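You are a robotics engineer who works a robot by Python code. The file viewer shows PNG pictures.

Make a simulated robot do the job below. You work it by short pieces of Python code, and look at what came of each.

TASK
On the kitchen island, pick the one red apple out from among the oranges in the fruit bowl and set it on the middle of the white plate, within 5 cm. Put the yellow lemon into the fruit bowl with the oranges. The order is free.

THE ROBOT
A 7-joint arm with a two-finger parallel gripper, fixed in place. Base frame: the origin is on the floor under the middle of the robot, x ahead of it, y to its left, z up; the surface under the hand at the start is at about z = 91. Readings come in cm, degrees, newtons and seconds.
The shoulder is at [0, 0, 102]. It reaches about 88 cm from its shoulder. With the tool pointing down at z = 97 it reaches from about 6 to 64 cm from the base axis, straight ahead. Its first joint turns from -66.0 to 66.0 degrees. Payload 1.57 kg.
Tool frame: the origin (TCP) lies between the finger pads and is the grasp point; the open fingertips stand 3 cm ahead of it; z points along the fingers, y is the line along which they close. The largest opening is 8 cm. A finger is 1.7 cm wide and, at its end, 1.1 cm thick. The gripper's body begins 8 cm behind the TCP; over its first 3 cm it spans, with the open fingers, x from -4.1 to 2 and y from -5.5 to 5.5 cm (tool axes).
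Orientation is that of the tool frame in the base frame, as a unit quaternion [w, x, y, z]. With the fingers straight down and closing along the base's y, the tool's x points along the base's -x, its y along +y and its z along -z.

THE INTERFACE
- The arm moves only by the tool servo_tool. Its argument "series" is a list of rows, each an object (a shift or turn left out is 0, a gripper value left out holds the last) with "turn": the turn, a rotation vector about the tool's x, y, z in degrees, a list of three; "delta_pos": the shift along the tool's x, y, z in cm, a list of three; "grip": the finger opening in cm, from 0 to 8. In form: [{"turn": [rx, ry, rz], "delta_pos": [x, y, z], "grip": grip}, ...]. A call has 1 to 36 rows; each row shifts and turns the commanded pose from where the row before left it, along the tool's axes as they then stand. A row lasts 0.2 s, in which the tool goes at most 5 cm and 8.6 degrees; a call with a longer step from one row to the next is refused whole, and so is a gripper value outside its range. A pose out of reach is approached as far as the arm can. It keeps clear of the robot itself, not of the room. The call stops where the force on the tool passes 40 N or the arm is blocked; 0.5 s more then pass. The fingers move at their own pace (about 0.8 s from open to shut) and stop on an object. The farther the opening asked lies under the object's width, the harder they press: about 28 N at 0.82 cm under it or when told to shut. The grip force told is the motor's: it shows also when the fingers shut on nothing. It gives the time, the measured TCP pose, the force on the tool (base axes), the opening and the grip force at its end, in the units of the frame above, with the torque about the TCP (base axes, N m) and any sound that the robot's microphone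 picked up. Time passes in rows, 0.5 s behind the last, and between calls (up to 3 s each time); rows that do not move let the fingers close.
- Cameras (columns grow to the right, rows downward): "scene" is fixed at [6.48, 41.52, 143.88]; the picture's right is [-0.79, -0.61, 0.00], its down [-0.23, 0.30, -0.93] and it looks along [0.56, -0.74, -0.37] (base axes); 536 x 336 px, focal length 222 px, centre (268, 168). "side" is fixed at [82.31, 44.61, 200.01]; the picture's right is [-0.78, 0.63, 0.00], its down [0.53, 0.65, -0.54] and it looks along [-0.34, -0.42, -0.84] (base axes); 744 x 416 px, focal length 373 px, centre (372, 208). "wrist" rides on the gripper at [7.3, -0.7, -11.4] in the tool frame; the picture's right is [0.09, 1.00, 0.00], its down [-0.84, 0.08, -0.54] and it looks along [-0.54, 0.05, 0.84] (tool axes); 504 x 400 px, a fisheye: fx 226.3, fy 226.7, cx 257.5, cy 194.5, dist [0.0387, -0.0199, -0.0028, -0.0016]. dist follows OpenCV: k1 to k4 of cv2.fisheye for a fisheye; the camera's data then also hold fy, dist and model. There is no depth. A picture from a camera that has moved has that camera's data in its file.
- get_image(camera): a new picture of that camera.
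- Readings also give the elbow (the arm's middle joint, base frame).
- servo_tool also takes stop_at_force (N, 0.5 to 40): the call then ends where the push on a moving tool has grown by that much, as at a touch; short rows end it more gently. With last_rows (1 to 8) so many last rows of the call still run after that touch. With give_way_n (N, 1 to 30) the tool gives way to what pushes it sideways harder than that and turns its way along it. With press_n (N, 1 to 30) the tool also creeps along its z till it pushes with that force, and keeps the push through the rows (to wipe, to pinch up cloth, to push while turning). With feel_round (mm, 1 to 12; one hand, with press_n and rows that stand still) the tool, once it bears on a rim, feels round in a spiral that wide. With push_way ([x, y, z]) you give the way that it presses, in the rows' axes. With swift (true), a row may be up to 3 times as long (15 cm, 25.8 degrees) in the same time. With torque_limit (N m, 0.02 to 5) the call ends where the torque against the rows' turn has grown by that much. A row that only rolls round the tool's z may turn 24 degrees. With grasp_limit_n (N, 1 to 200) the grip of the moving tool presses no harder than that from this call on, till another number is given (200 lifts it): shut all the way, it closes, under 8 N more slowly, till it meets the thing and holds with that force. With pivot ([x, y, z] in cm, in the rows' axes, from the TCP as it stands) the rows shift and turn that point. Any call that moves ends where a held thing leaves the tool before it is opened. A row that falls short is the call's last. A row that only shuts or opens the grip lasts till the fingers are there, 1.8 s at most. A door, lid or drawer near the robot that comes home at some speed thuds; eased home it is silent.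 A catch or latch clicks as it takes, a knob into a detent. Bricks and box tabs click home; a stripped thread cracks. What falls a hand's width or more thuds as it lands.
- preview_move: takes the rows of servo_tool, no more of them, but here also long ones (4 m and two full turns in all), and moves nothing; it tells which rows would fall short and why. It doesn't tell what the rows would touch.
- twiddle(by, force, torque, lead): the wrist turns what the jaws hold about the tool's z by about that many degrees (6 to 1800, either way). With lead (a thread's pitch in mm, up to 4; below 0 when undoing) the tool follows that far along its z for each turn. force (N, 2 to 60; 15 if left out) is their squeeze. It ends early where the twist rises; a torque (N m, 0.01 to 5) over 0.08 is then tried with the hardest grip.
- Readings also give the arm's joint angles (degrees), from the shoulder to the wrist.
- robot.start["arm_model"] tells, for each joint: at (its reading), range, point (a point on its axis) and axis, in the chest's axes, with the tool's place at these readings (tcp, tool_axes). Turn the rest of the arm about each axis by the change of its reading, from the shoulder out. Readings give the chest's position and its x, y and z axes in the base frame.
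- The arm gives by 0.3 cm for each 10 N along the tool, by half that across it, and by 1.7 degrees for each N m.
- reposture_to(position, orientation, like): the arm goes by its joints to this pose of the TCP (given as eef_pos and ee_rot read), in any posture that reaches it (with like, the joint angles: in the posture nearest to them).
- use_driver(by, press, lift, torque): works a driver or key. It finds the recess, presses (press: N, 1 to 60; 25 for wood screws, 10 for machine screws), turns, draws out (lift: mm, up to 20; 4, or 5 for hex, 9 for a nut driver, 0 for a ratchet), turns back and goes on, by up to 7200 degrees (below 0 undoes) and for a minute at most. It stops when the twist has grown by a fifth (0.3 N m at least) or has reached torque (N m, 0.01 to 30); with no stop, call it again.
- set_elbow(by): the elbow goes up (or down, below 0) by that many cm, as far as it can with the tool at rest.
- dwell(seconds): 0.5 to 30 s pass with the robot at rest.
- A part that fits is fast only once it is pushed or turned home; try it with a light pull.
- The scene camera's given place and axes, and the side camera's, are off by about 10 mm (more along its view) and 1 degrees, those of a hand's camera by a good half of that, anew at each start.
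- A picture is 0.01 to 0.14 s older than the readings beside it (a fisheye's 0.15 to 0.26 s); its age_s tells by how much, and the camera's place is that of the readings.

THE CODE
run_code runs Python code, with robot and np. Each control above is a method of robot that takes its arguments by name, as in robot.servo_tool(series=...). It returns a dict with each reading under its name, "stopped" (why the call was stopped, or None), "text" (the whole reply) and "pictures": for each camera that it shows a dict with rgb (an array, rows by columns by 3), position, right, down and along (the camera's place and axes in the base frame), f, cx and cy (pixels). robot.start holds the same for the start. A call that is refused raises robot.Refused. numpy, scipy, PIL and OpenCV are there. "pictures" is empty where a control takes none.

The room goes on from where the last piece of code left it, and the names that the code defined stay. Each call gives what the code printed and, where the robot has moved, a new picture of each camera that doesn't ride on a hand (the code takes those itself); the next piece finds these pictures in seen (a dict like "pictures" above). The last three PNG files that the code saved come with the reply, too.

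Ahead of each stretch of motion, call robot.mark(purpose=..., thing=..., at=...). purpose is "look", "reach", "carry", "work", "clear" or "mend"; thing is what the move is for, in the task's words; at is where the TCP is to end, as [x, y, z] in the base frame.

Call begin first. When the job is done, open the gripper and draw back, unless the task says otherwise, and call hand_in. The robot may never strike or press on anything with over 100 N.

Request:
begin()

```text
The code runs in /workdir/runs/start0.
time: 0.0
eef_pos: [32.43, -29.09, 120.57]
ee_rot: [0.0, 0.0, 1.0, 0.001]
contact_force: [-1.0, -0.4, 0.8]
ft_torque: [-0.01, 0.01, -0.02]
width: 8.01
grip_force: 0.1
joint angles: [41.9, 26.0, -12.7, 69.1, 0.0, 97.6, -41.9]
elbow: [11.28, -10.27, 135.89]
chest position: [0.09, 0.06, 101.94]
chest axes: [[1.0, 0.0002, 0.0], [-0.0002, 1.0, 0.0], [0.0, 0.0, 1.0]]
at 0 s; pictures: scene, side
```

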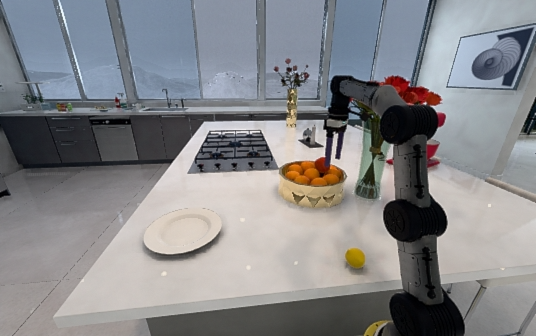

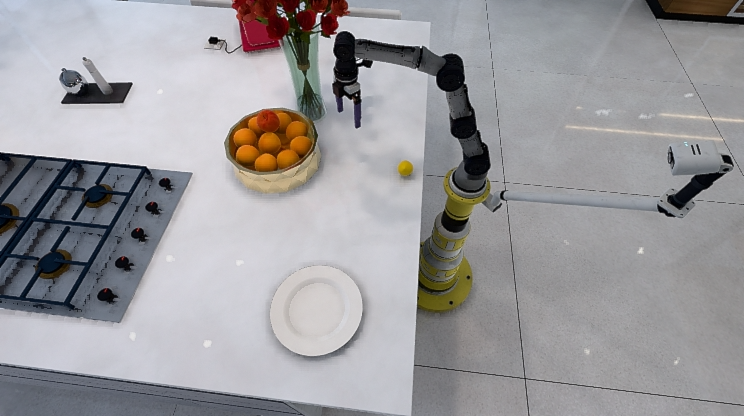

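```python
from PIL import Image
import cv2
print(robot.start.keys())
print(robot.start['arm_model'])
P0=robot.start['pictures']
for k,v in P0.items(): print(k,{a:b for a,b in v.items() if a!='rgb'})
w=robot.get_image(camera='wrist')
print(w['text'])
W0=w['pictures']['wrist']
print({a:b for a,b in W0.items() if a!='rgb'})
def crop(p,box,s,name):
    im=Image.fromarray(p['rgb']).crop(box); im=im.resize((im.width*s,im.height*s),Image.BICUBIC); im.save(name)
crop(P0['side'],(210,80,430,210),5,'a.png')
crop(P0['scene'],(260,140,400,280),7,'b.png')
crop(W0,(0,0,504,400),2,'c.png')
```

```text
dict_keys(['stopped', 'text', 'time', 'eef_pos', 'ee_rot', 'contact_force', 'ft_torque', 'width', 'grip_force', 'joint angles', 'elbow', 'chest position', 'chest axes', 'pictures', 'arm_model'])
{'at': [41.92, 26.03, -12.66, 69.06, 0.0, 97.58, -41.93], 'range': [[-64.0, 64.0], [-84.0, 118.0], [-26.0, 95.0], [2.0, 147.0], [-164.0, 164.0], [-115.0, 115.0], [-172.0, 172.0]], 'point': [[0.0, 0.0, -11.8], [0.0, 0.0, 0.0], [6.03, -5.42, 16.61], [11.29, -10.13, 33.92], [17.86, -16.04, 37.99], [32.43, -29.11, 40.59], [32.43, -29.11, 33.99]], 'axis': [[0.0, 0.0, -1.0], [0.6681, 0.7441, 0.0], [0.6681, 0.7441, 0.0], [0.6681, 0.7441, 0.0], [0.7376, -0.6622, 0.1318], [0.6681, 0.7441, -0.0001], [-0.0001, 0.0, -1.0]], 'slides': [False, False, False, False, False, False, False], 'tcp': [32.43, -29.11, 18.49], 'tool_axes': [[-1.0, -0.0002, 0.0001], [-0.0002, 1.0, 0.0], [-0.0001, 0.0, -1.0]]}
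scene {'position': array([  6.48,  41.52, 143.88]), 'right': array([-0.7942, -0.6076,  0.    ]), 'down': array([-0.2275,  0.2973, -0.9273]), 'along': array([ 0.5635, -0.7365, -0.3743]), 'f': 222.1, 'cx': 268.0, 'cy': 168.0, 'age_s': 0.109}
wrist {'position': array([ 25.04, -29.81, 132.  ]), 'right': array([-9.200e-02,  9.957e-01, -1.000e-04]), 'down': array([0.8368, 0.0775, 0.5419]), 'along': array([ 0.5396,  0.0497, -0.8404]), 'f': 226.3, 'cx': 257.5, 'cy': 194.5, 'fy': 226.7, 'dist': array([ 0.0387, -0.0199, -0.0028, -0.0016]), 'model': 'fisheye', 'age_s': 0.221}
side {'position': array([ 82.31,  44.61, 200.01]), 'right': array([-0.7778,  0.6285,  0.    ]), 'down': array([ 0.5279,  0.6534, -0.5426]), 'along': array([-0.341 , -0.4221, -0.84  ]), 'f': 373.4, 'cx': 372.0, 'cy': 208.0, 'age_s': 0.097}
taken
{'position': array([ 25.04, -29.81, 132.  ]), 'right': array([-9.200e-02,  9.957e-01, -1.000e-04]), 'down': array([0.8368, 0.0775, 0.5419]), 'along': array([ 0.5396,  0.0497, -0.8404]), 'f': 226.3, 'cx': 257.5, 'cy': 194.5, 'fy': 226.7, 'dist': array([ 0.0387, -0.0199, -0.0028, -0.0016]), 'model': 'fisheye', 'age_s': 0.221}
at 0 s; pictures: a.png, b.png, c.png
```

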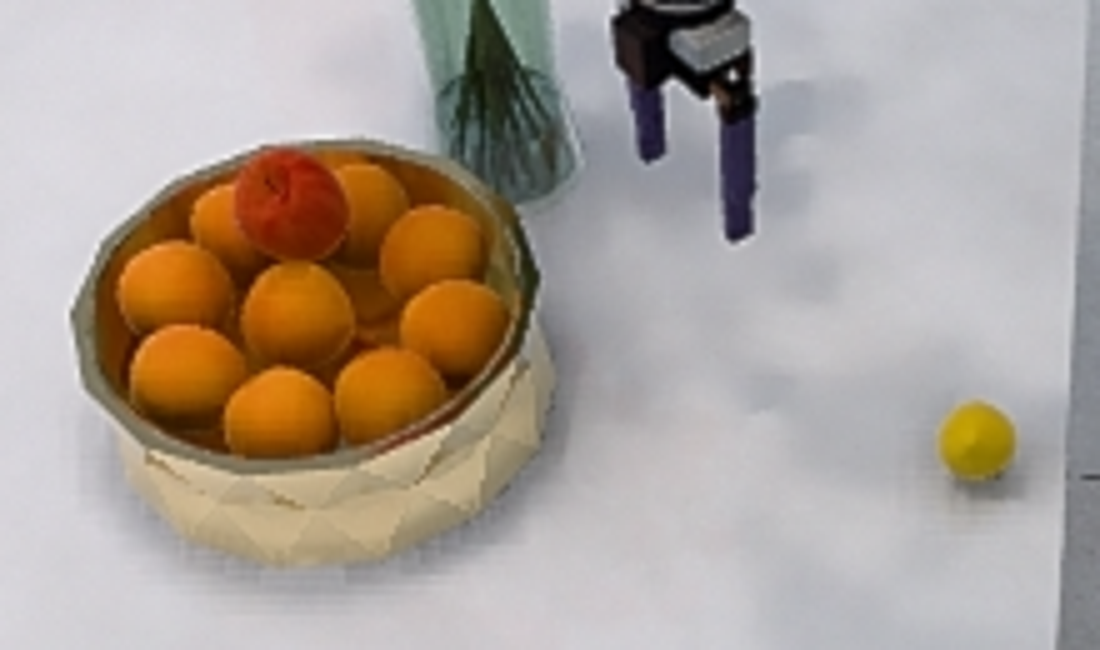

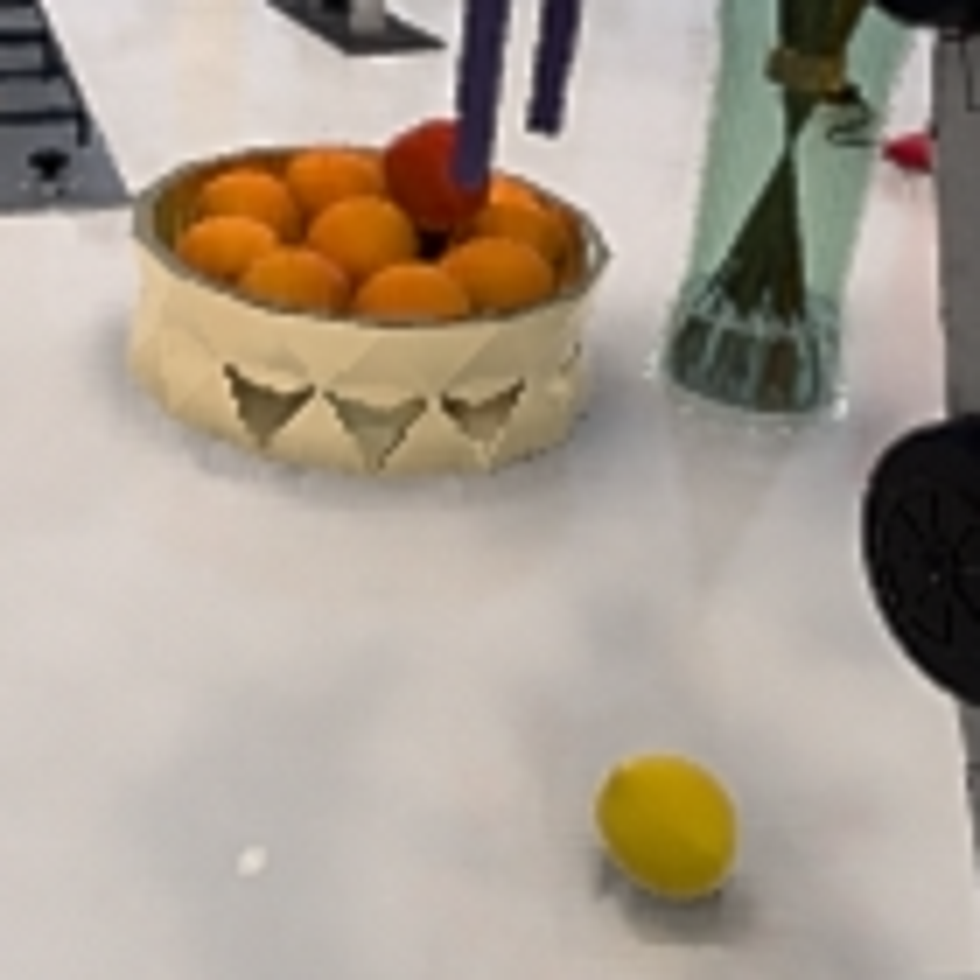

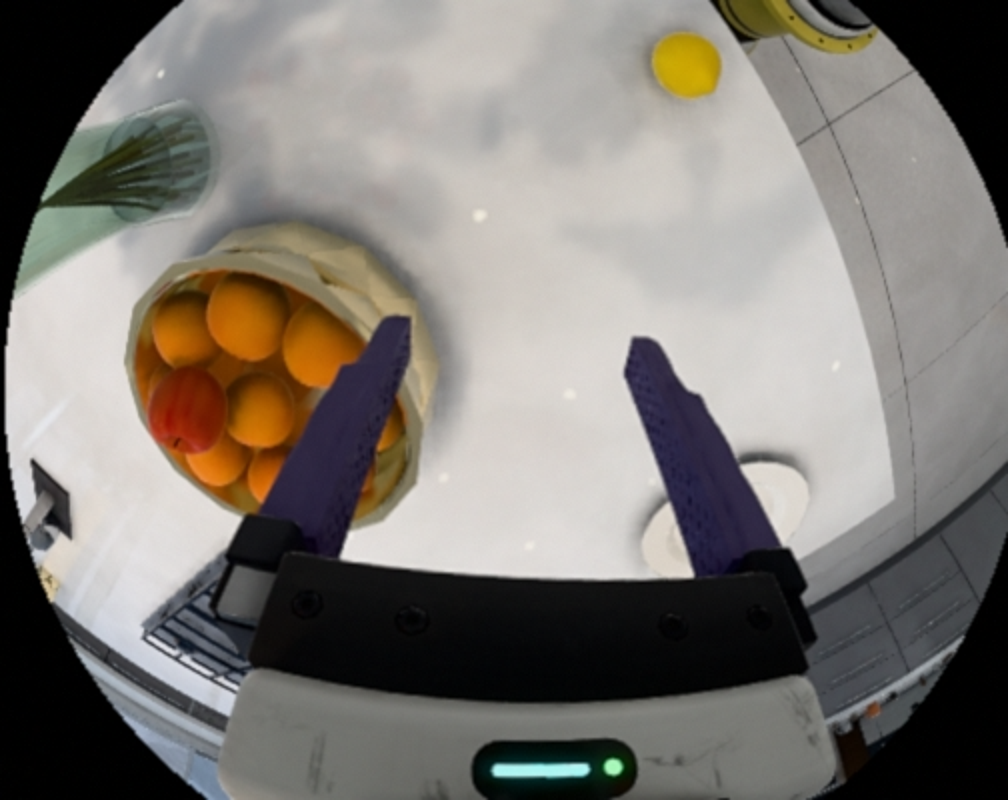

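```python
from scipy.spatial.transform import Rotation as R
from scipy.optimize import least_squares
def ray(p,u,v):
    if p.get('model')=='fisheye':
        x=(u-p['cx'])/p['f']; y=(v-p['cy'])/p['fy']; td=np.hypot(x,y); k=p['dist']; t=td
        for _ in range(30):
            t-= (t*(1+k[0]*t**2+k[1]*t**4+k[2]*t**6+k[3]*t**8)-td)/(1+3*k[0]*t**2+5*k[1]*t**4+7*k[2]*t**6+9*k[3]*t**8)
        d=np.array([np.sin(t)*x/max(td,1e-9),np.sin(t)*y/max(td,1e-9),np.cos(t)])
    else: d=np.array([(u-p['cx'])/p['f'],(v-p['cy'])/p['f'],1])
    d=d[0]*np.array(p['right'])+d[1]*np.array(p['down'])+d[2]*np.array(p['along'])
    return np.array(p['position']),d/np.linalg.norm(d)
def proj(p,X):
    d=np.array(X)-p['position']; x,y,z=d@p['right'],d@p['down'],d@p['along']
    if p.get('model')=='fisheye':
        r=np.hypot(x,y); t=np.arctan2(r,z); k=p['dist']; td=t*(1+k[0]*t**2+k[1]*t**4+k[2]*t**6+k[3]*t**8)
        return np.array([p['cx']+p['f']*td*x/r,p['cy']+p['fy']*td*y/r])
    return np.array([p['cx']+p['f']*x/z,p['cy']+p['f']*y/z])
def tri(obs):
    A=np.zeros((3,3));b=np.zeros(3);rs=[ray(*o) for o in obs]
    for o,d in rs:
        M=np.eye(3)-np.outer(d,d);A+=M;b+=M@o
    X=np.linalg.solve(A,b)
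    return X.round(2),[round(float(np.linalg.norm(np.cross(X-o,d))),2) for o,d in rs]
def onz(p,u,v,z):
    o,d=ray(p,u,v); return (o+d*(z-o[2])/d[2]).round(2)
S=P0['side'];C=P0['scene']
ap=[(S,210+291/5,80+203/5),(C,260+436/7,140+174/7),(W0,187/2,410/2)]
le=[(S,210+977/5,80+440/5),(C,260+667/7,140+826/7),(W0,686/2,65/2)]
for n,o in (('apple',ap),('lemon',le)):
    print(n,tri(o),tri(o[:2]),tri(o[1:]),tri([o[0],o[2]]))
print('tips'); 
for s in (-1,1):
    X=[32.43,-29.09+s*4.5,117.57]
    print(proj(S,X),proj(C,X),proj(W0,X))
print('obs',(210+651/5,80+160/5),(210+739/5,80+238/5),(260+543/7,140+133/7),(260+470/7,140+183/7))
crop(S,(255,250,380,370),7,'a.png');crop(C,(130,195,235,265),8,'b.png');crop(S,(220,0,480,200),4,'c.png')
```

```text
apple (array([ 48.36, -57.97, 103.28]), [0.6, 0.23, 0.41]) (array([ 48.31, -57.63, 103.25]), [0.4, 0.4]) (array([ 48.46, -58.44, 103.33]), [0.11, 0.11]) (array([ 48.46, -57.99, 103.13]), [0.5, 0.5])
lemon (array([ 17.45, -16.17,  92.4 ]), [0.77, 0.66, 0.17]) (array([ 17.58, -15.93,  92.64]), [0.7, 0.7]) (array([ 17.35, -16.47,  92.97]), [0.07, 0.07]) (array([ 17.22, -15.96,  91.31]), [0.14, 0.14])
tips
[339.58991604 105.63687528] [337.66576213 157.32059258] [196.02862855 167.76445983]
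[356.8155927  121.28578897] [327.37673518 164.47586462] [318.50801639 177.8505877 ]
obs (340.2, 112.0) (357.8, 127.6) (337.57142857142856, 159.0) (327.1428571428571, 166.14285714285714)
at 0 s; pictures: a.png, b.png, c.png
```

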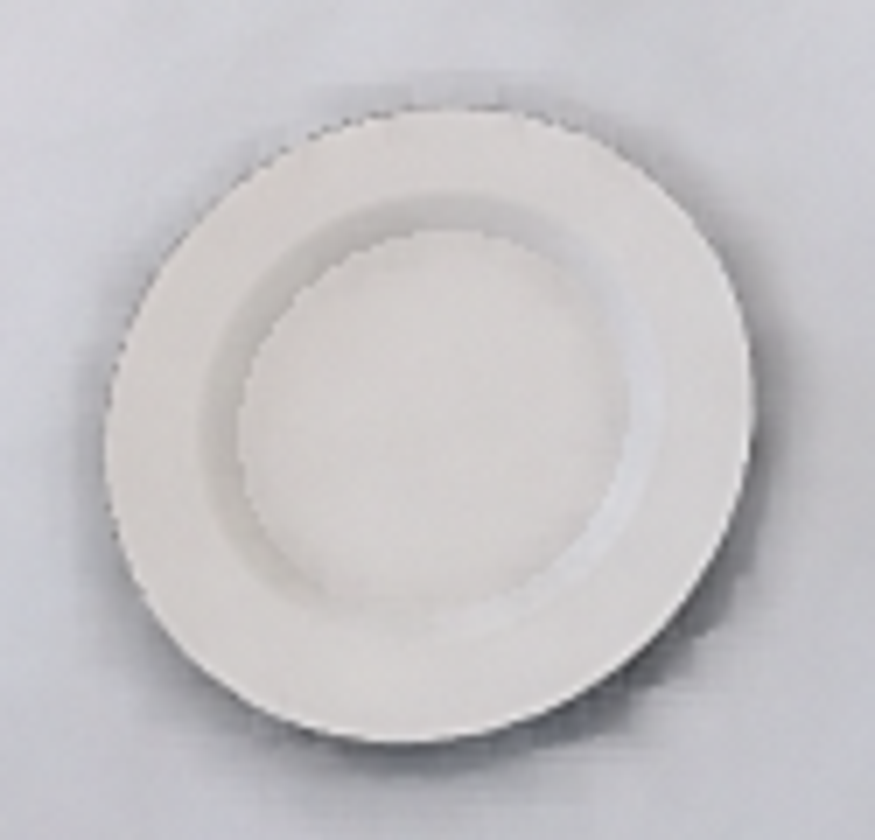

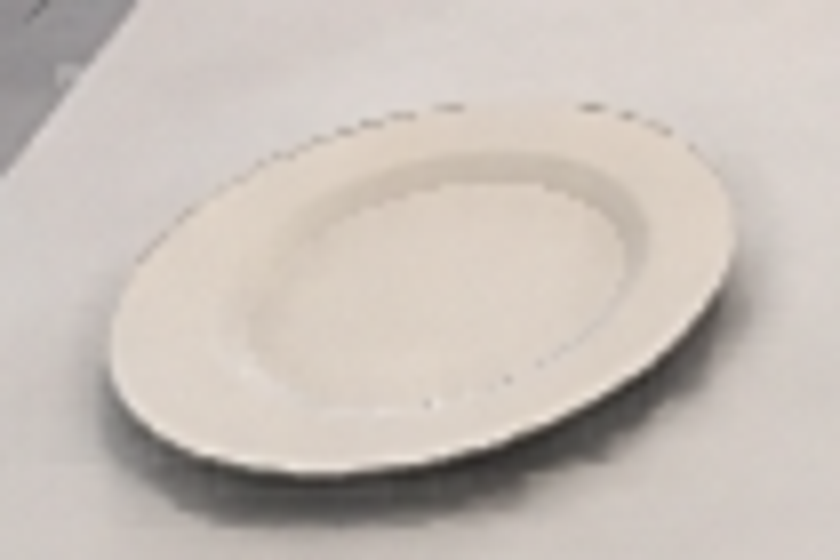

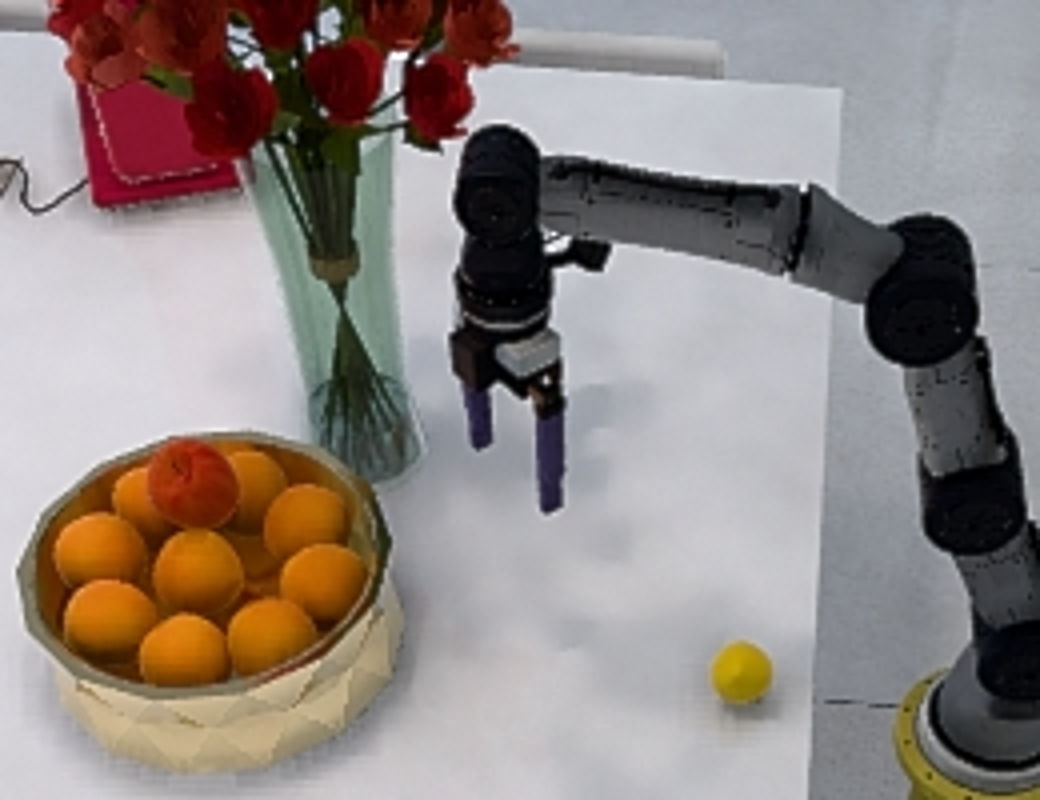

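```python
from PIL import ImageDraw
def cropg(p,box,s,name,step=10,pts=(),gamma=1):
    a=(255*(p['rgb']/255.)**gamma).astype(np.uint8)
    im=Image.fromarray(a).crop(box); im=im.resize((im.width*s,im.height*s),Image.BICUBIC); d=ImageDraw.Draw(im)
    for u in range((box[0]//step+1)*step,box[2],step):
        d.line([((u-box[0])*s,0),((u-box[0])*s,8)],fill=(0,0,255)); d.text(((u-box[0])*s+2,8),str(u),fill=(0,0,255))
    for v in range((box[1]//step+1)*step,box[3],step):
        d.line([(0,(v-box[1])*s),(8,(v-box[1])*s)],fill=(0,0,255)); d.text((10,(v-box[1])*s-4),str(v),fill=(0,0,255))
    for u,v in pts:
        x,y=(u-box[0])*s,(v-box[1])*s; d.ellipse([x-1.5,y-1.5,x+1.5,y+1.5],fill=(0,255,255))
    im.save(name)
cropg(C,(320,60,460,210),7,'a.png',gamma=.7);cropg(W0,(55,105,225,275),6,'b.png',gamma=.8);cropg(W0,(315,5,375,60),14,'c.png')
```

```text
at 0 s; pictures: a.png, b.png, c.png
```

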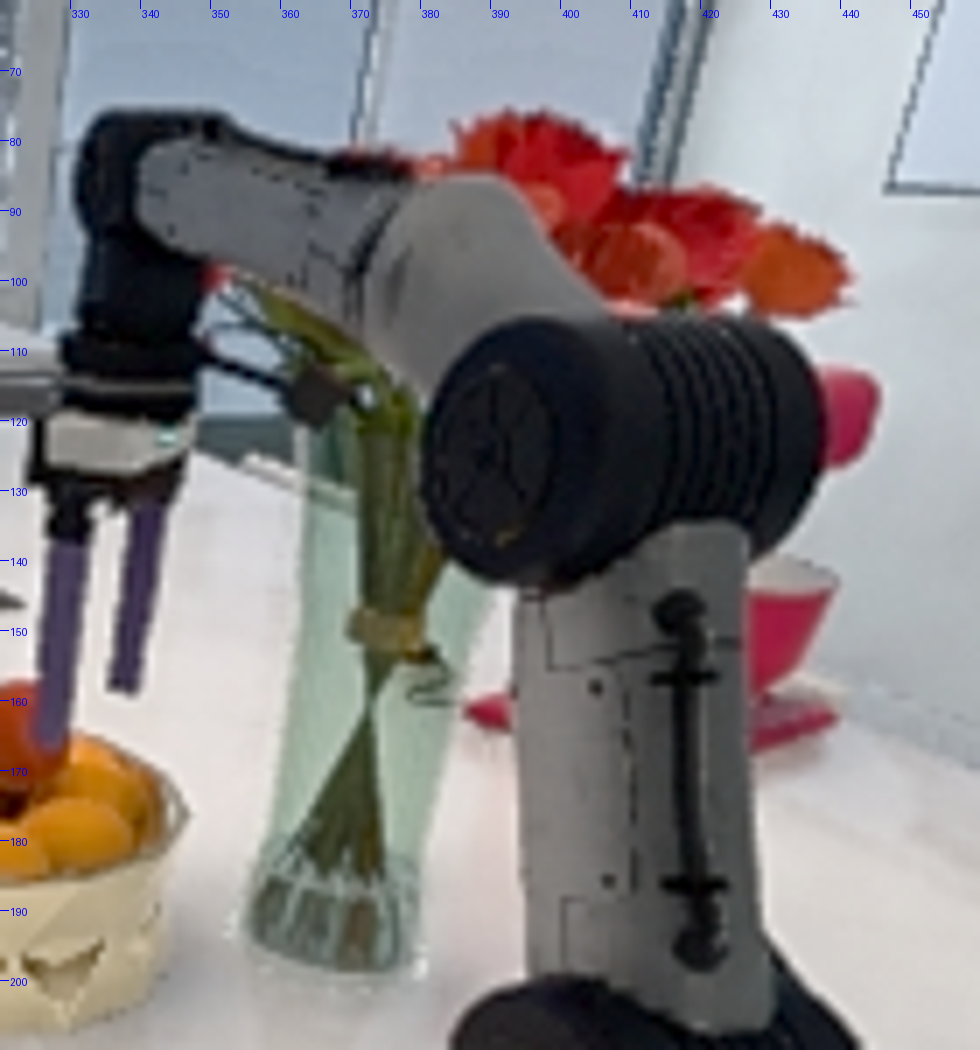

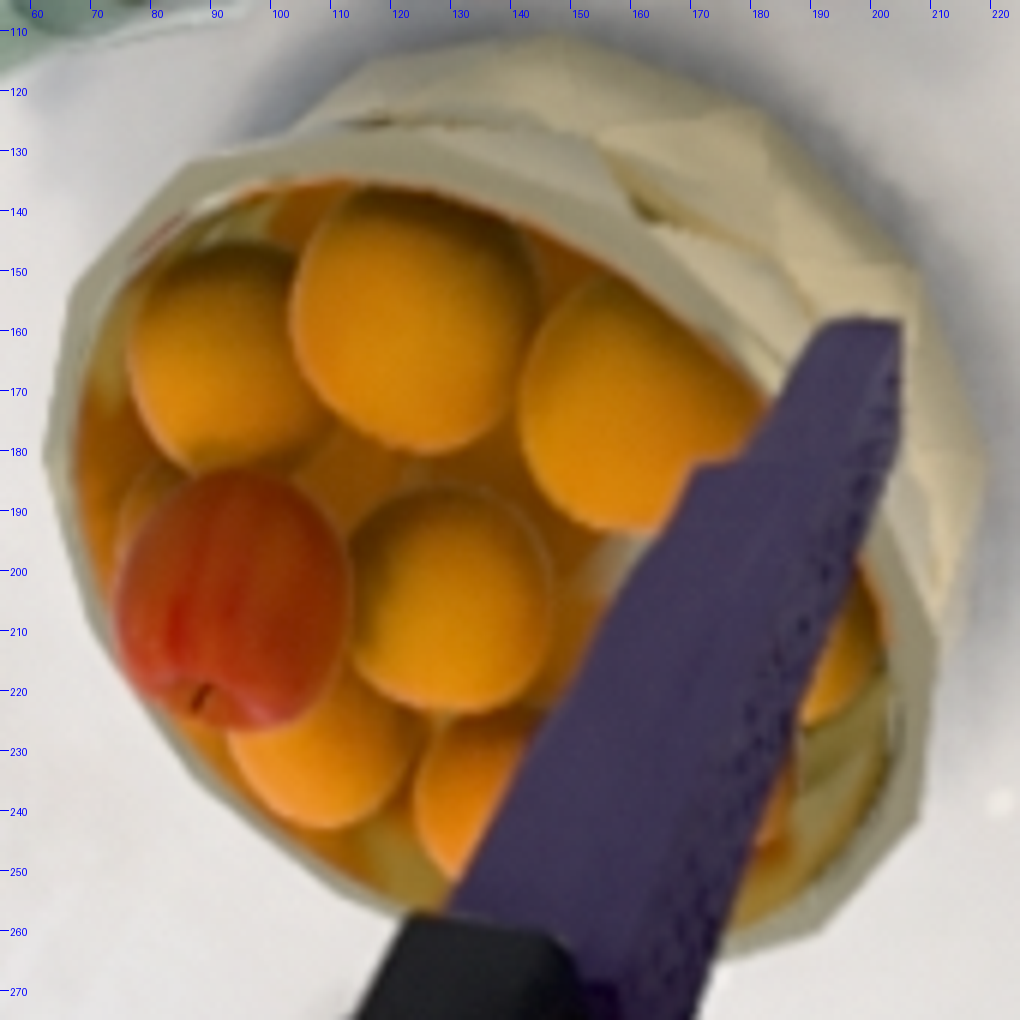

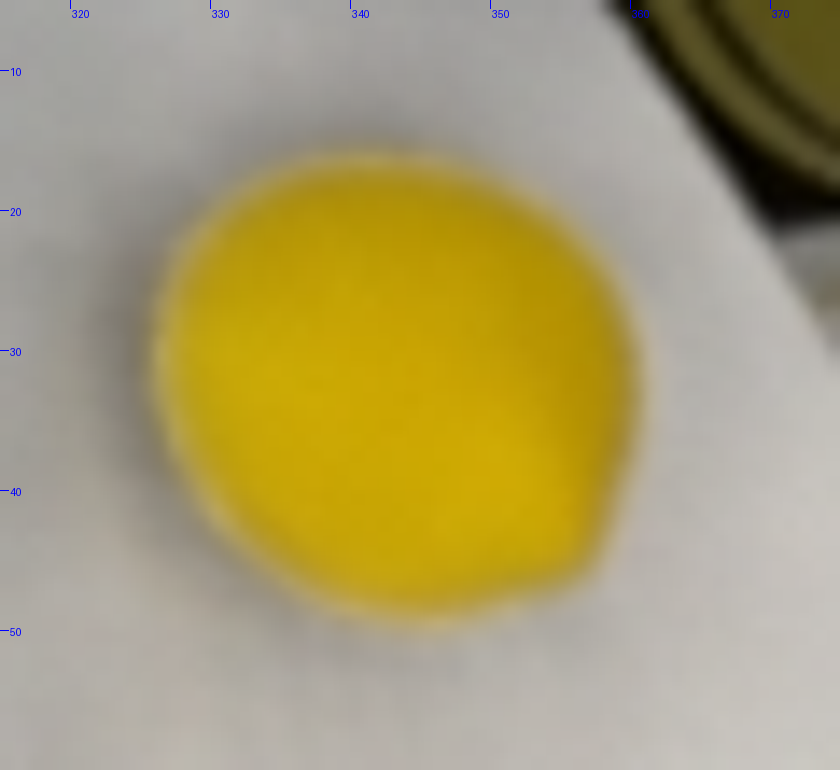

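```python
s_=lambda x,y:(210+x/5,80+y/5); c_=lambda x,y:(260+x/7,140+y/7); w_=lambda x,y:(55+x/6,105+y/6)
pts={'apple':dict(S=s_(291,203),C=c_(436,174),W=w_(233,600)),
'lemon':dict(S=s_(977,440),C=c_(667,826),W=(343.3,32.4)),
'oc':dict(S=s_(298,316),C=c_(362,248),W=w_(447,598)),
'o1':dict(S=s_(435,258),W=w_(232,360)),
'o2':dict(S=s_(456,331),C=c_(497,290),W=w_(415,316)),
'o3':dict(S=s_(390,400),C=c_(412,318),W=w_(640,398)),
'o4':dict(S=s_(280,420),C=c_(295,302)),
'o5':dict(S=s_(187,377),C=c_(228,266)),
'o6':dict(S=s_(175,292),C=c_(248,218),W=w_(512,808)),
'o7':dict(S=s_(243,232),C=c_(333,197),W=w_(322,725)),
'o8':dict(S=s_(355,215),W=w_(215,562)),
}
names=list(pts); cams={'S':S,'C':C,'W':W0}
X0=np.array([tri([(cams[k],*v) for k,v in pts[n].items()])[0] for n in names])
rimS=[(255+x/7,250+y/7) for x,y in [(105,450),(135,315),(220,195),(330,128),(450,107),(600,140),(705,240),(752,400),(722,540),(640,655),(520,725),(400,742),(270,715),(160,622)]]
rimC=[(130+x/8,195+y/8) for x,y in [(110,350),(150,255),(260,168),(400,115),(520,100),(650,120),(725,180),(736,240),(690,330),(580,410),(450,458),(330,473),(200,450),(130,405)]]
def adj(p,e):
    q=dict(p); Rm=R.from_rotvec(np.radians(e[3:]))
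    q['position']=p['position']+e[:3]
    for k in('right','down','along'): q[k]=Rm.apply(p[k])
    return q
def onz_(p,u,v,z):
    o,d=ray(p,u,v); return o+d*(z-o[2])/d[2]
known=[('S',(340.2,111.3),[32.43,-33.64,117.57]),('S',(357.8,127.0),[32.43,-24.54,117.57]),('C',(337.6,158.4),[32.43,-33.64,117.57]),('C',(327.0,166.0),[32.43,-24.54,117.57])]
def res(x):
    cc={k:adj(cams[k],x[6*i:6*i+6]) for i,k in enumerate('SCW')}
    r=list(x[:12]/np.tile([.8,.8,.8,.7,.7,.7],2))+list(x[12:18]/np.array([.35,.35,.35,.35,.35,.35]))
    X=x[22:].reshape(-1,3)
    for n,Xi in zip(names,X):
        for k,v in pts[n].items(): r+=list((proj(cc[k],Xi)-v)/.6)
    for k,v,Xi in known: r+=list((proj(cc[k],Xi)-v)/.6)
    pc=x[18:22]
    for k,rim in(('S',rimS),('C',rimC)):
        for uv in rim: r.append((np.linalg.norm(onz_(cc[k],*uv,pc[2])[:2]-pc[:2])-pc[3])/.25)
    return np.array(r)
sol=least_squares(res,np.r_[np.zeros(18),[58,15,93,14],X0.ravel()])
x=sol.x; print(sol.cost,x[:18].reshape(3,6).round(2)); print('plate',x[18:22].round(2))
XX=dict(zip(names,x[22:].reshape(-1,3)))
for n in names: print(n,XX[n].round(2))
S1,C1,W1=[adj(cams[k],x[6*i:6*i+6]) for i,k in enumerate('SCW')]; E=x[:18].reshape(3,6).copy()
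def sph(p,uvs,X):
    ds=np.array([ray(p,*uv)[1] for uv in uvs]); n=np.linalg.lstsq(ds,np.ones(len(ds)),rcond=None)[0]; c=n/np.linalg.norm(n)
    a=np.arccos(ds@c); D=np.linalg.norm(X-p['position']); return c,(D*np.sin(a)).round(2)
print('apple r',sph(W1,[w_(*a) for a in [(115,610),(135,540),(180,485),(235,467),(300,490),(340,545),(352,600),(335,680),(290,722),(230,730),(160,705),(125,660)]],XX['apple']))
l_=lambda x,y:(315+x/14,5+y/14)
lem=[l_(*a) for a in [(155,360),(180,250),(260,178),(370,153),(500,185),(600,270),(642,390),(620,500),(585,575),(500,608),(420,620),(300,590),(200,495)]]
print('lemon r',sph(W1,lem,XX['lemon']))
print('lemon tip',tri([(W1,*l_(570,555)),(S1,*s_(970,445))]))
print('vase band',tri([(S1,220+335/4,265/4),(C1,320+388/7,60+630/7)]))
print('vase base',onz(S1,220+365/4,430/4,91),onz(C1,320+333/7,60+950/7,91))
print('corner',tri([(S1,411,414.5),(C1,54,316),(W1,446.5,248.5)]))
cropg(S,(215,0,365,70),7,'a.png',gamma=.7);cropg(S,(390,153,422,185),25,'b.png',gamma=1.3);cropg(C,(338,241,372,275),25,'c.png')
```

```text
952.6805716368907 [[ 0.51  1.77 -3.93 -1.02  3.59  2.75]
 [ 0.32  0.55  2.1   1.01  0.22 -0.37]
 [-1.31  0.63 -0.29  0.91 -1.43 -0.61]]
plate [69.42  8.83 96.16 12.83]
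apple [ 48.11 -58.2  102.9 ]
lemon [ 17.24 -15.85  94.75]
oc [ 51.25 -53.07  97.92]
o1 [ 40.46 -55.97 100.12]
o2 [ 41.03 -51.77  96.29]
o3 [ 46.34 -47.08  92.96]
o4 [ 55.49 -50.13  93.04]
o5 [ 60.71 -53.19  95.88]
o6 [ 59.14 -52.41 100.78]
o7 [ 53.21 -56.34 102.76]
o8 [ 45.02 -55.9  104.44]
apple r (array([ 0.51320841, -0.60482848, -0.6089332 ]), array([4.1 , 3.92, 4.13, 4.28, 4.2 , 4.01, 3.98, 4.18, 4.21, 4.05, 4.15,
       4.19]))
lemon r (array([-0.15517642,  0.33708669, -0.92859724]), array([2.78, 2.87, 2.85, 2.79, 2.76, 2.77, 2.75, 2.75, 2.96, 2.8 , 2.79,
       2.77, 2.71]))
lemon tip (array([ 19.42, -15.18,  99.11]), [0.19, 0.19])
vase band (array([ 26.72, -68.11, 112.56]), [0.02, 0.02])
vase base [ 24.65 -70.    91.  ] [ 25.3  -62.33  91.  ]
corner (array([66.7 , 43.93, 94.13]), [2.03, 1.33, 2.29])
at 0 s; pictures: a.png, b.png, c.png
```

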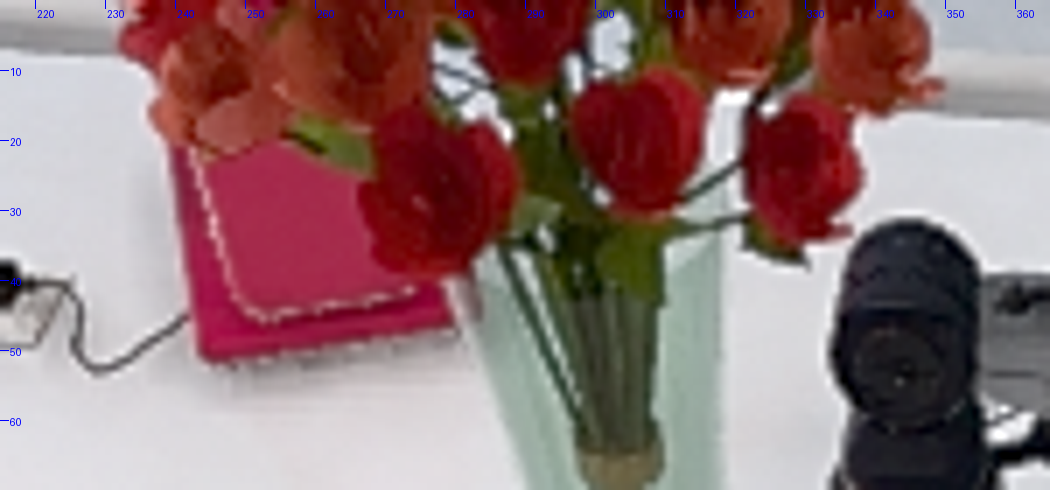

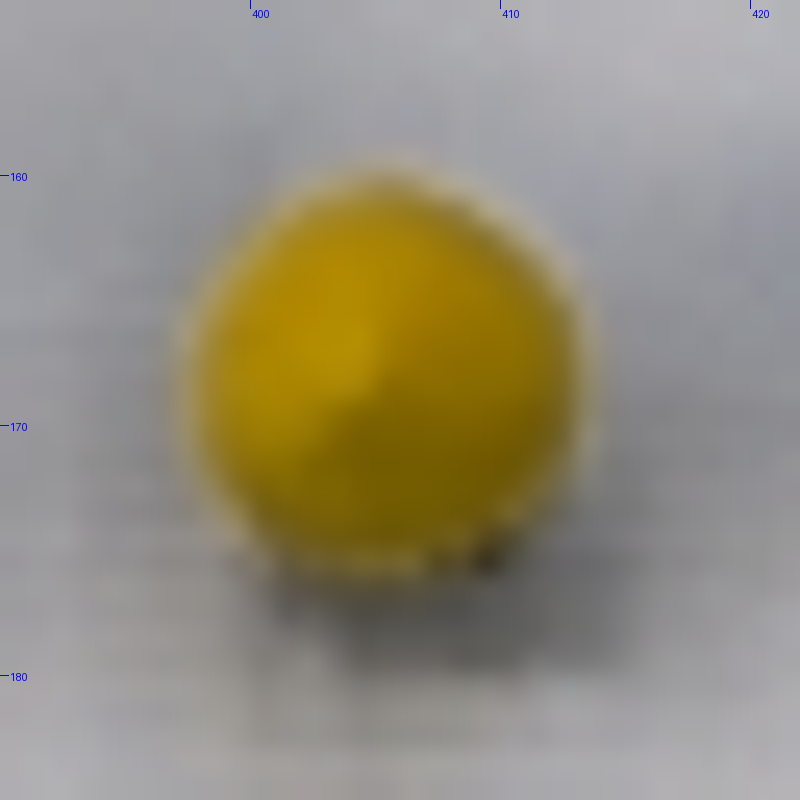

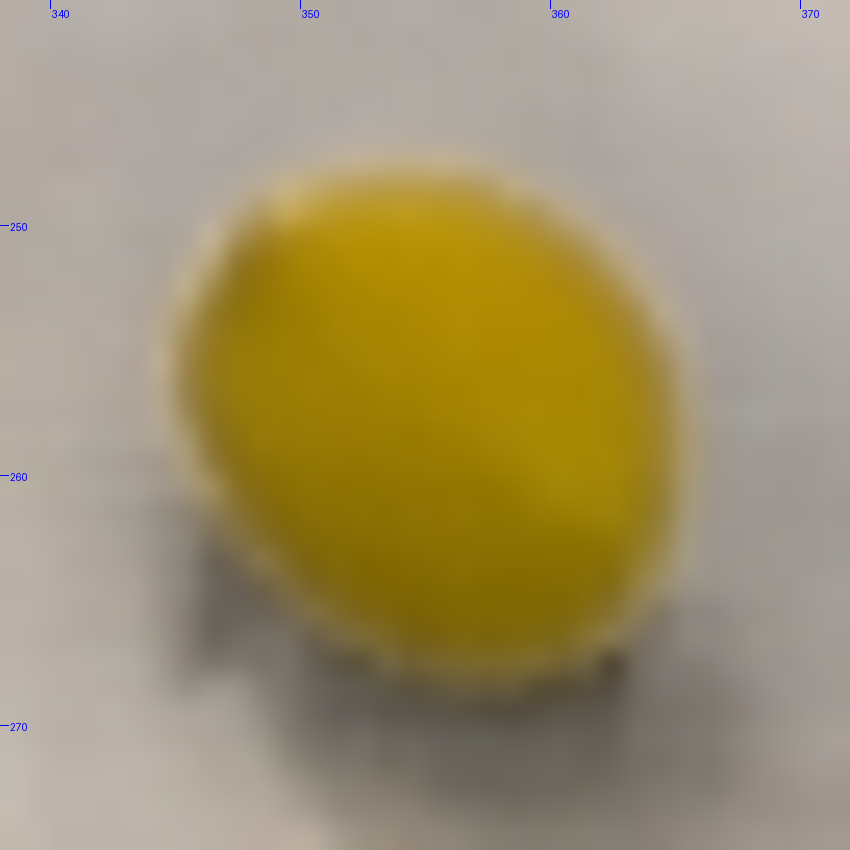

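```python
for n in names:
    print(n,{k:onz(cams[k],*v,98.5)[:2] for k,v in pts[n].items()})
print(onz(W0,*w_(760,610),98.5),onz(W0,*w_(690,820),98.5))
```

```text
apple {'S': array([ 46.95, -62.13]), 'C': array([ 53.3 , -70.21]), 'W': array([ 52.56, -63.22])}
lemon {'S': array([ 21.66, -11.98]), 'C': array([ 16.11, -10.2 ]), 'W': array([ 18.47, -18.3 ])}
oc {'S': array([ 52.46, -51.73]), 'C': array([ 51.22, -53.22]), 'W': array([ 51.36, -53.33])}
o1 {'S': array([ 41.54, -50.36]), 'W': array([ 42.73, -59.9 ])}
o2 {'S': array([ 44.3 , -43.26]), 'C': array([ 40.69, -52.42]), 'W': array([ 40.98, -52.17])}
o3 {'S': array([ 51.49, -40.72]), 'C': array([ 43.41, -44.99]), 'W': array([ 43.31, -44.93])}
o4 {'S': array([ 58.45, -44.01]), 'C': array([ 50.65, -42.46])}
o5 {'S': array([ 61.59, -51.62]), 'C': array([ 57.24, -44.68])}
o6 {'S': array([ 58.29, -59.48]), 'C': array([ 60.62, -53.05]), 'W': array([ 61.09, -53.14])}
o7 {'S': array([ 51.33, -61.73]), 'C': array([ 57.54, -60.71]), 'W': array([ 58.15, -60.92])}
o8 {'S': array([ 43.83, -57.97]), 'W': array([ 50.92, -63.49])}
[ 50.59 -41.86  98.5 ] [ 60.47 -45.7   98.5 ]
at 0 s; pictures: none, as the robot has not moved
```

```python
Sv={i:pts['o%d'%i]['S'] for i in range(1,9)}
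for i in range(1,9): pts['o%d'%(i%8+1)]['S']=Sv[i]
X0=np.array([tri([(cams[k],*v) for k,v in pts[n].items()])[0] for n in names])
sol=least_squares(res,np.r_[np.zeros(18),[66,10,93,14],X0.ravel()])
x=sol.x; print(sol.cost,x[:18].reshape(3,6).round(2)); print('plate',x[18:22].round(2))
XX=dict(zip(names,x[22:].reshape(-1,3)))
for n in names: print(n,XX[n].round(2))
S1,C1,W1=[adj(cams[k],x[6*i:6*i+6]) for i,k in enumerate('SCW')]; E=x[:18].reshape(3,6).copy()
print('apple r',sph(W1,[w_(*a) for a in [(115,610),(135,540),(180,485),(235,467),(300,490),(340,545),(352,600),(335,680),(290,722),(230,730),(160,705),(125,660)]],XX['apple']))
print('apple r side',sph(S1,[s_(*a) for a in [(234,195),(250,160),(285,146),(325,163),(349,205),(335,245),(297,262),(252,243)]],XX['apple']))
print('orange r',sph(W1,[w_(*a) for a in [(343,590),(380,505),(450,485),(525,525),(552,600),(525,685),(450,712),(375,680)]],XX['oc']))
print('lemon r',sph(W1,lem,XX['lemon']))
print('lemon tip',tri([(W1,*l_(575,560)),(S1,*s_(970,445))]),tri([(W1,*l_(575,560)),(C1,338+240/25,241+240/25)]),tri([(W1,*l_(575,560)),(C1,338+610/25,241+520/25)]))
print('vase band',tri([(S1,220+335/4,265/4),(C1,320+388/7,60+630/7)]))
print('vase base',onz(S1,220+365/4,430/4,91),onz(C1,320+333/7,60+950/7,91))
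print('corner',tri([(S1,411,414.5),(C1,54,316),(W1,446.5,248.5)]))
for uv in [(277,27),(306,20),(329,24),(247,12),(265,7),(339,7)]:
    print('flower',uv,[onz(S1,*uv,z) for z in (128,134,140)])
print('scene flowers',[ (lambda o,d:(o+d*((-66-o[1])/d[1])).round(1))(*ray(C1,*uv)) for uv in [(350,99),(340,95),(395,76),(441,100),(362,118)]])
rimb=[s_(*a) for a in [(72,318),(100,240),(170,180),(270,143),(365,140),(455,160),(520,215),(540,280),(520,355),(455,420),(355,465),(245,473),(145,445),(85,390)]]
for z in (100,102):
    q=np.array([onz(S1,*uv,z) for uv in rimb]); c=q.mean(0); print(z,c,np.linalg.norm(q-c,axis=1).mean())
```

```text
6.142486619967685 [[-0.31 -0.72  0.24 -0.25  0.45  0.2 ]
 [ 0.06  0.12  0.34 -0.22  0.25  0.02]
 [-0.16 -0.17  0.25 -0.11  0.06 -0.03]]
plate [72.04  6.12 92.97 13.52]
apple [ 48.   -58.18 104.13]
lemon [ 17.19 -16.71  93.4 ]
oc [ 51.39 -53.79  98.54]
o1 [ 42.68 -60.39  98.49]
o2 [ 40.59 -52.16  99.13]
o3 [ 43.18 -45.21  98.72]
o4 [ 50.53 -42.38  98.96]
o5 [ 57.56 -45.76  98.61]
o6 [ 60.73 -53.3   98.89]
o7 [ 57.54 -60.83  99.17]
o8 [ 50.48 -63.43  99.09]
apple r (array([ 0.50353078, -0.61050786, -0.61134025]), array([3.96, 3.79, 4.  , 4.14, 4.06, 3.88, 3.84, 4.04, 4.07, 3.91, 4.02,
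       4.05]))
apple r side (array([-0.2358615 , -0.70787379, -0.6657958 ]), array([4.  , 4.12, 4.13, 3.89, 4.07, 4.09, 4.08, 3.98]))
orange r (array([ 0.54053634, -0.48450725, -0.68780316]), array([3.68, 3.95, 3.86, 3.72, 3.68, 3.98, 3.82, 3.75]))
lemon r (array([-0.18268042,  0.31883187, -0.93003984]), array([2.91, 3.01, 2.99, 2.93, 2.89, 2.9 , 2.88, 2.88, 3.1 , 2.94, 2.92,
       2.9 , 2.84]))
lemon tip (array([ 19.31, -15.26,  96.05]), [0.07, 0.07]) (array([ 19.33, -15.22,  96.08]), [0.07, 0.07]) (array([ 16.89, -14.86,  94.25]), [2.12, 2.12])
vase band (array([ 26.58, -64.84, 114.11]), [0.29, 0.29])
vase base [ 24.92 -67.98  91.  ] [ 25.91 -64.74  91.  ]
corner (array([68.89, 43.79, 90.51]), [0.31, 0.54, 0.49])
flower (277, 27) [array([ 31.25, -70.55, 128.  ]), array([ 35.46, -61.05, 134.  ]), array([ 39.68, -51.55, 140.  ])]
flower (306, 20) [array([ 21.2 , -68.02, 128.  ]), array([ 26.25, -58.72, 134.  ]), array([ 31.3 , -49.43, 140.  ])]
flower (329, 24) [array([ 16.39, -61.07, 128.  ]), array([ 21.83, -52.35, 134.  ]), array([ 27.28, -43.64, 140.  ])]
flower (247, 12) [array([ 34.73, -85.19, 128.  ]), array([ 38.66, -74.47, 134.  ]), array([ 42.58, -63.75, 140.  ])]
flower (265, 7) [array([ 28.12, -84.12, 128.  ]), array([ 32.59, -73.49, 134.  ]), array([ 37.06, -62.86, 140.  ])]
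flower (339, 7) [array([  7.36, -67.69, 128.  ]), array([ 13.56, -58.42, 134.  ]), array([ 19.76, -49.16, 140.  ])]
scene flowers [array([ 41.4, -66. , 135.7]), array([ 46.3, -66. , 137.2]), array([ 24.7, -66. , 145.4]), array([  7.8, -66. , 137.1]), array([ 34.8, -66. , 127.7])]
100 [ 50.30142857 -53.69071429 100.        ] 16.91021484084367
102 [ 50.93214286 -51.745      102.        ] 16.572435869694576
at 0 s; pictures: none, as the robot has not moved
```

```python
def avg(cam,n=6):
    ps=[robot.get_image(camera=cam)['pictures'][cam] for _ in range(n)]
    p=dict(ps[-1]); p['f32']=np.mean([q['rgb'].astype(np.float32) for q in ps],0); p['rgb']=p['f32'].round().astype(np.uint8); return p
Wa=avg('wrist');Sa=avg('side')
def circ(p,X,r,n=36):
    d=X-p['position'];D=np.linalg.norm(d);d=d/D;a=np.cross(d,[0,0,1]);a/=np.linalg.norm(a);b=np.cross(a,d);t=np.arcsin(r/D)
    return [proj(p,p['position']+d*np.cos(t)+np.sin(t)*(a*np.cos(f)+b*np.sin(f))) for f in np.linspace(0,2*np.pi,n,endpoint=False)]
cropg(Wa,(65,175,125,235),16,'a.png',pts=circ(W1,XX['apple'],3.8),gamma=.8)
cropg(Sa,(250,102,288,140),24,'b.png',pts=circ(S1,XX['apple'],3.8),gamma=.8)
cropg(Wa,(100,140,420,300),4,'c.png',gamma=.6,step=20,pts=[proj(W0,[32.43+dx,-29.09+s*4,120.57+dz]) for s in(-1,1) for dx in (-.85,.85) for dz in (-3,-2,-1,0,1,2,3)])
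```

```text
at 0 s; pictures: a.png, b.png, c.png
```

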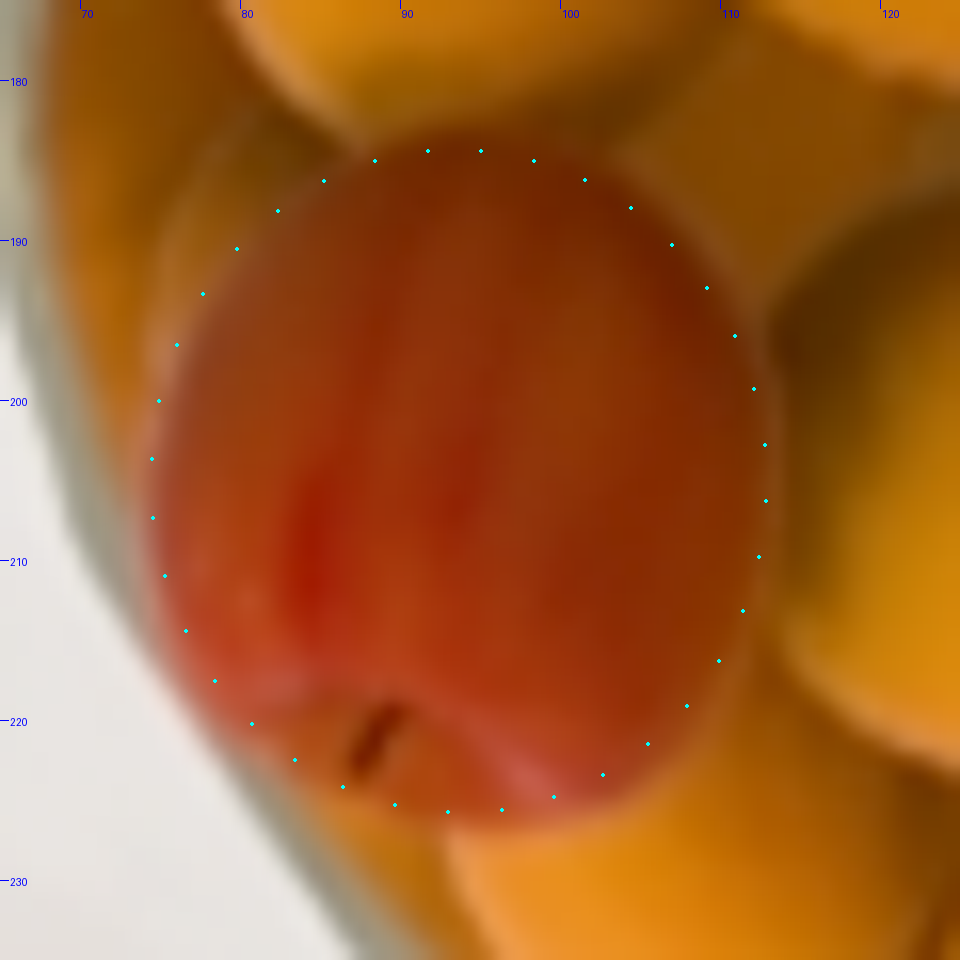

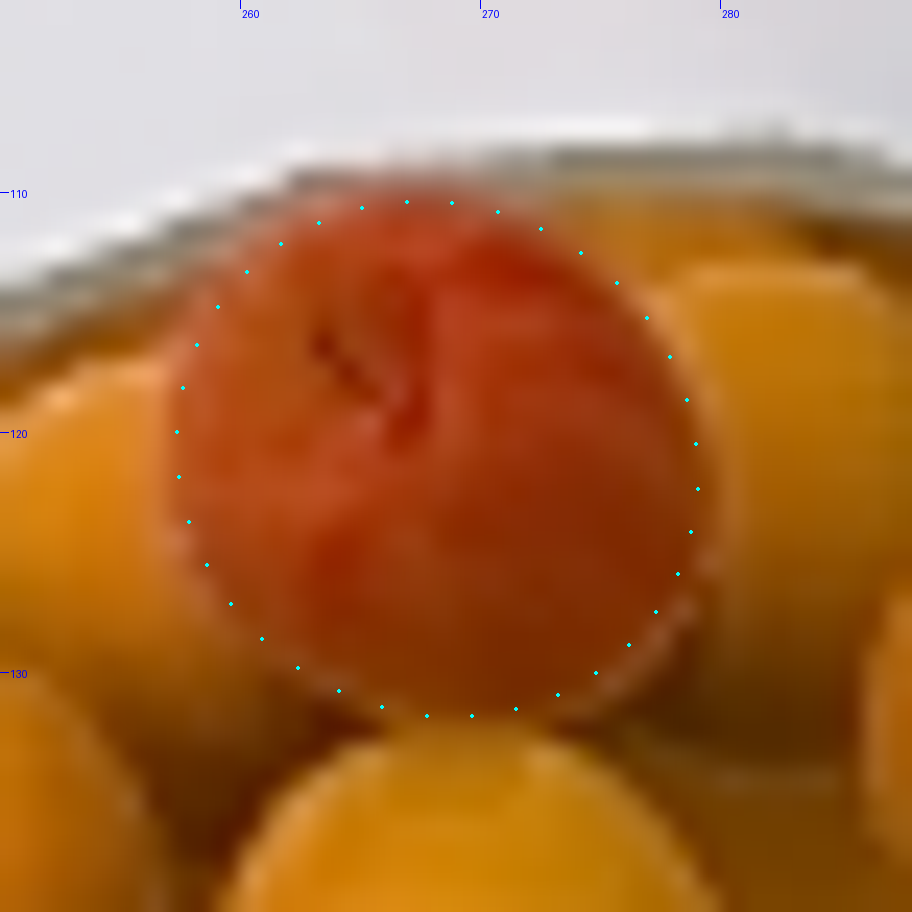

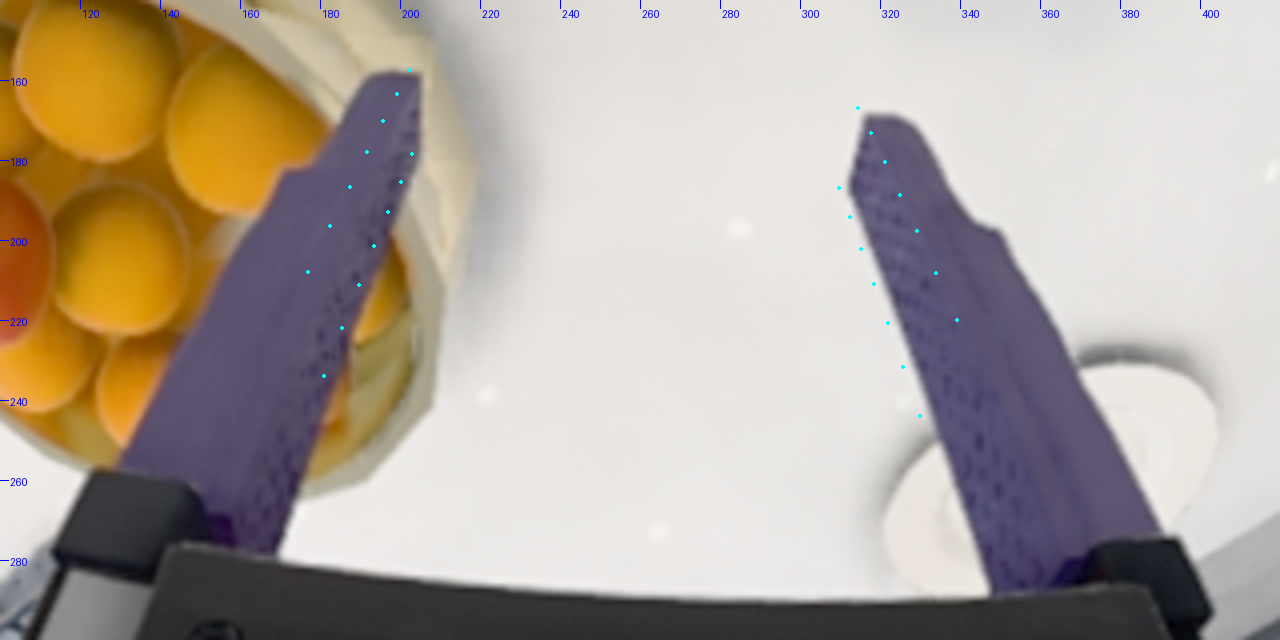

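```python
A=XX['apple']
for a,b in [((90,219.3),(266.5,119)),((87.5,223.5),(263.3,116.2))]:
    X,e=tri([(W1,*a),(S1,*b)]); print(X,e,X-A,(X-A)/np.linalg.norm(X-A))
def widths(p,uvs,X):
    d=X-p['position'];D=np.linalg.norm(d);d=d/D;a=np.cross(d,[0,0,1]);a/=np.linalg.norm(a);b=np.cross(a,d)
    ds=np.array([ray(p,*uv)[1] for uv in uvs]); q=np.c_[ds@a,ds@b]*D
    for f in range(-90,90,15):
        n=np.array([np.cos(np.radians(f)),np.sin(np.radians(f))]); s=q@n
        print(f,(a*n[0]+b*n[1]).round(2),round(s.max()-s.min(),2),round((s.max()+s.min())/2,2))
ow=[(65+x/16,175+y/16) for x,y in [(146,530),(150,450),(168,385),(195,320),(235,255),(285,205),(345,165),(400,138),(460,124),(520,128),(580,145),(635,185),(690,238),(735,298),(760,370),(770,450),(771,520),(763,590),(748,655),(718,718),(675,772),(620,806),(560,822),(500,828),(440,824),(380,810),(315,780),(250,735),(200,685),(163,610)]]
os_=[(250+x/24,102+y/24) for x,y in [(166,430),(170,365),(195,310),(235,258),(280,215),(335,190),(400,182),(465,188),(520,205),(575,240),(625,285),(665,345),(695,410),(708,480),(705,545),(685,610),(645,665),(590,700),(530,718),(460,720),(385,712),(320,688),(260,648),(212,595),(180,535),(168,480)]]
print('wrist');widths(W1,ow,A);print('side');widths(S1,os_,A)
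def chan(p,box,s,name,f):
    a=f(p['f32'])[box[1]:box[3],box[0]:box[2]]; lo,hi=np.percentile(a,[1,80]); a=np.clip((a-lo)/(hi-lo),0,1)
    Image.fromarray((cv2.resize(a,None,fx=s,fy=s,interpolation=cv2.INTER_CUBIC).clip(0,1)*255).astype(np.uint8)).save(name)
chan(Wa,(65,175,125,235),16,'a.png',lambda a:a[...,1]);chan(Sa,(250,102,288,140),24,'b.png',lambda a:a[...,1])
```

```text
[ 48.83 -57.11 106.9 ] [0.34, 0.34] [0.83358987 1.07110177 2.77021051] [0.270222   0.34721543 0.89800975]
[ 49.37 -57.75 107.71] [0.05, 0.05] [1.37358987 0.43110177 3.58021051] [0.35596096 0.1117185  0.92779889]
wrist
-90 [-0.39  0.47 -0.79] 7.91 0.06
-75 [-0.57  0.29 -0.76] 7.98 0.12
-60 [-0.72  0.09 -0.69] 8.02 0.12
-45 [-0.82 -0.11 -0.56] 8.09 0.05
-30 [-0.86 -0.31 -0.4 ] 8.12 -0.08
-15 [-0.85 -0.49 -0.2 ] 8.05 -0.2
0 [-0.77 -0.63  0.  ] 7.97 -0.21
15 [-0.65 -0.73  0.2 ] 7.8 -0.17
30 [-0.48 -0.79  0.4 ] 7.71 -0.07
45 [-0.27 -0.78  0.56] 7.73 0.02
60 [-0.05 -0.73  0.69] 7.87 -0.0
75 [ 0.17 -0.62  0.76] 7.98 -0.03
side
-90 [ 0.21  0.63 -0.75] 8.12 -0.09
-75 [-0.04  0.69 -0.72] 8.23 -0.04
-60 [-0.29  0.71 -0.65] 8.22 0.05
-45 [-0.52  0.67 -0.53] 8.18 0.04
-30 [-0.72  0.59 -0.37] 8.09 -0.02
-15 [-0.86  0.47 -0.19] 7.89 -0.01
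0 [-0.95  0.32  0.  ] 7.85 -0.06
15 [-0.97  0.14  0.19] 7.77 -0.08
30 [-0.93 -0.04  0.37] 7.79 -0.03
45 [-0.82 -0.22  0.53] 7.82 0.03
60 [-0.66 -0.39  0.65] 7.87 0.08
75 [-0.45 -0.53  0.72] 7.91 0.12
at 0 s; pictures: a.png, b.png
```

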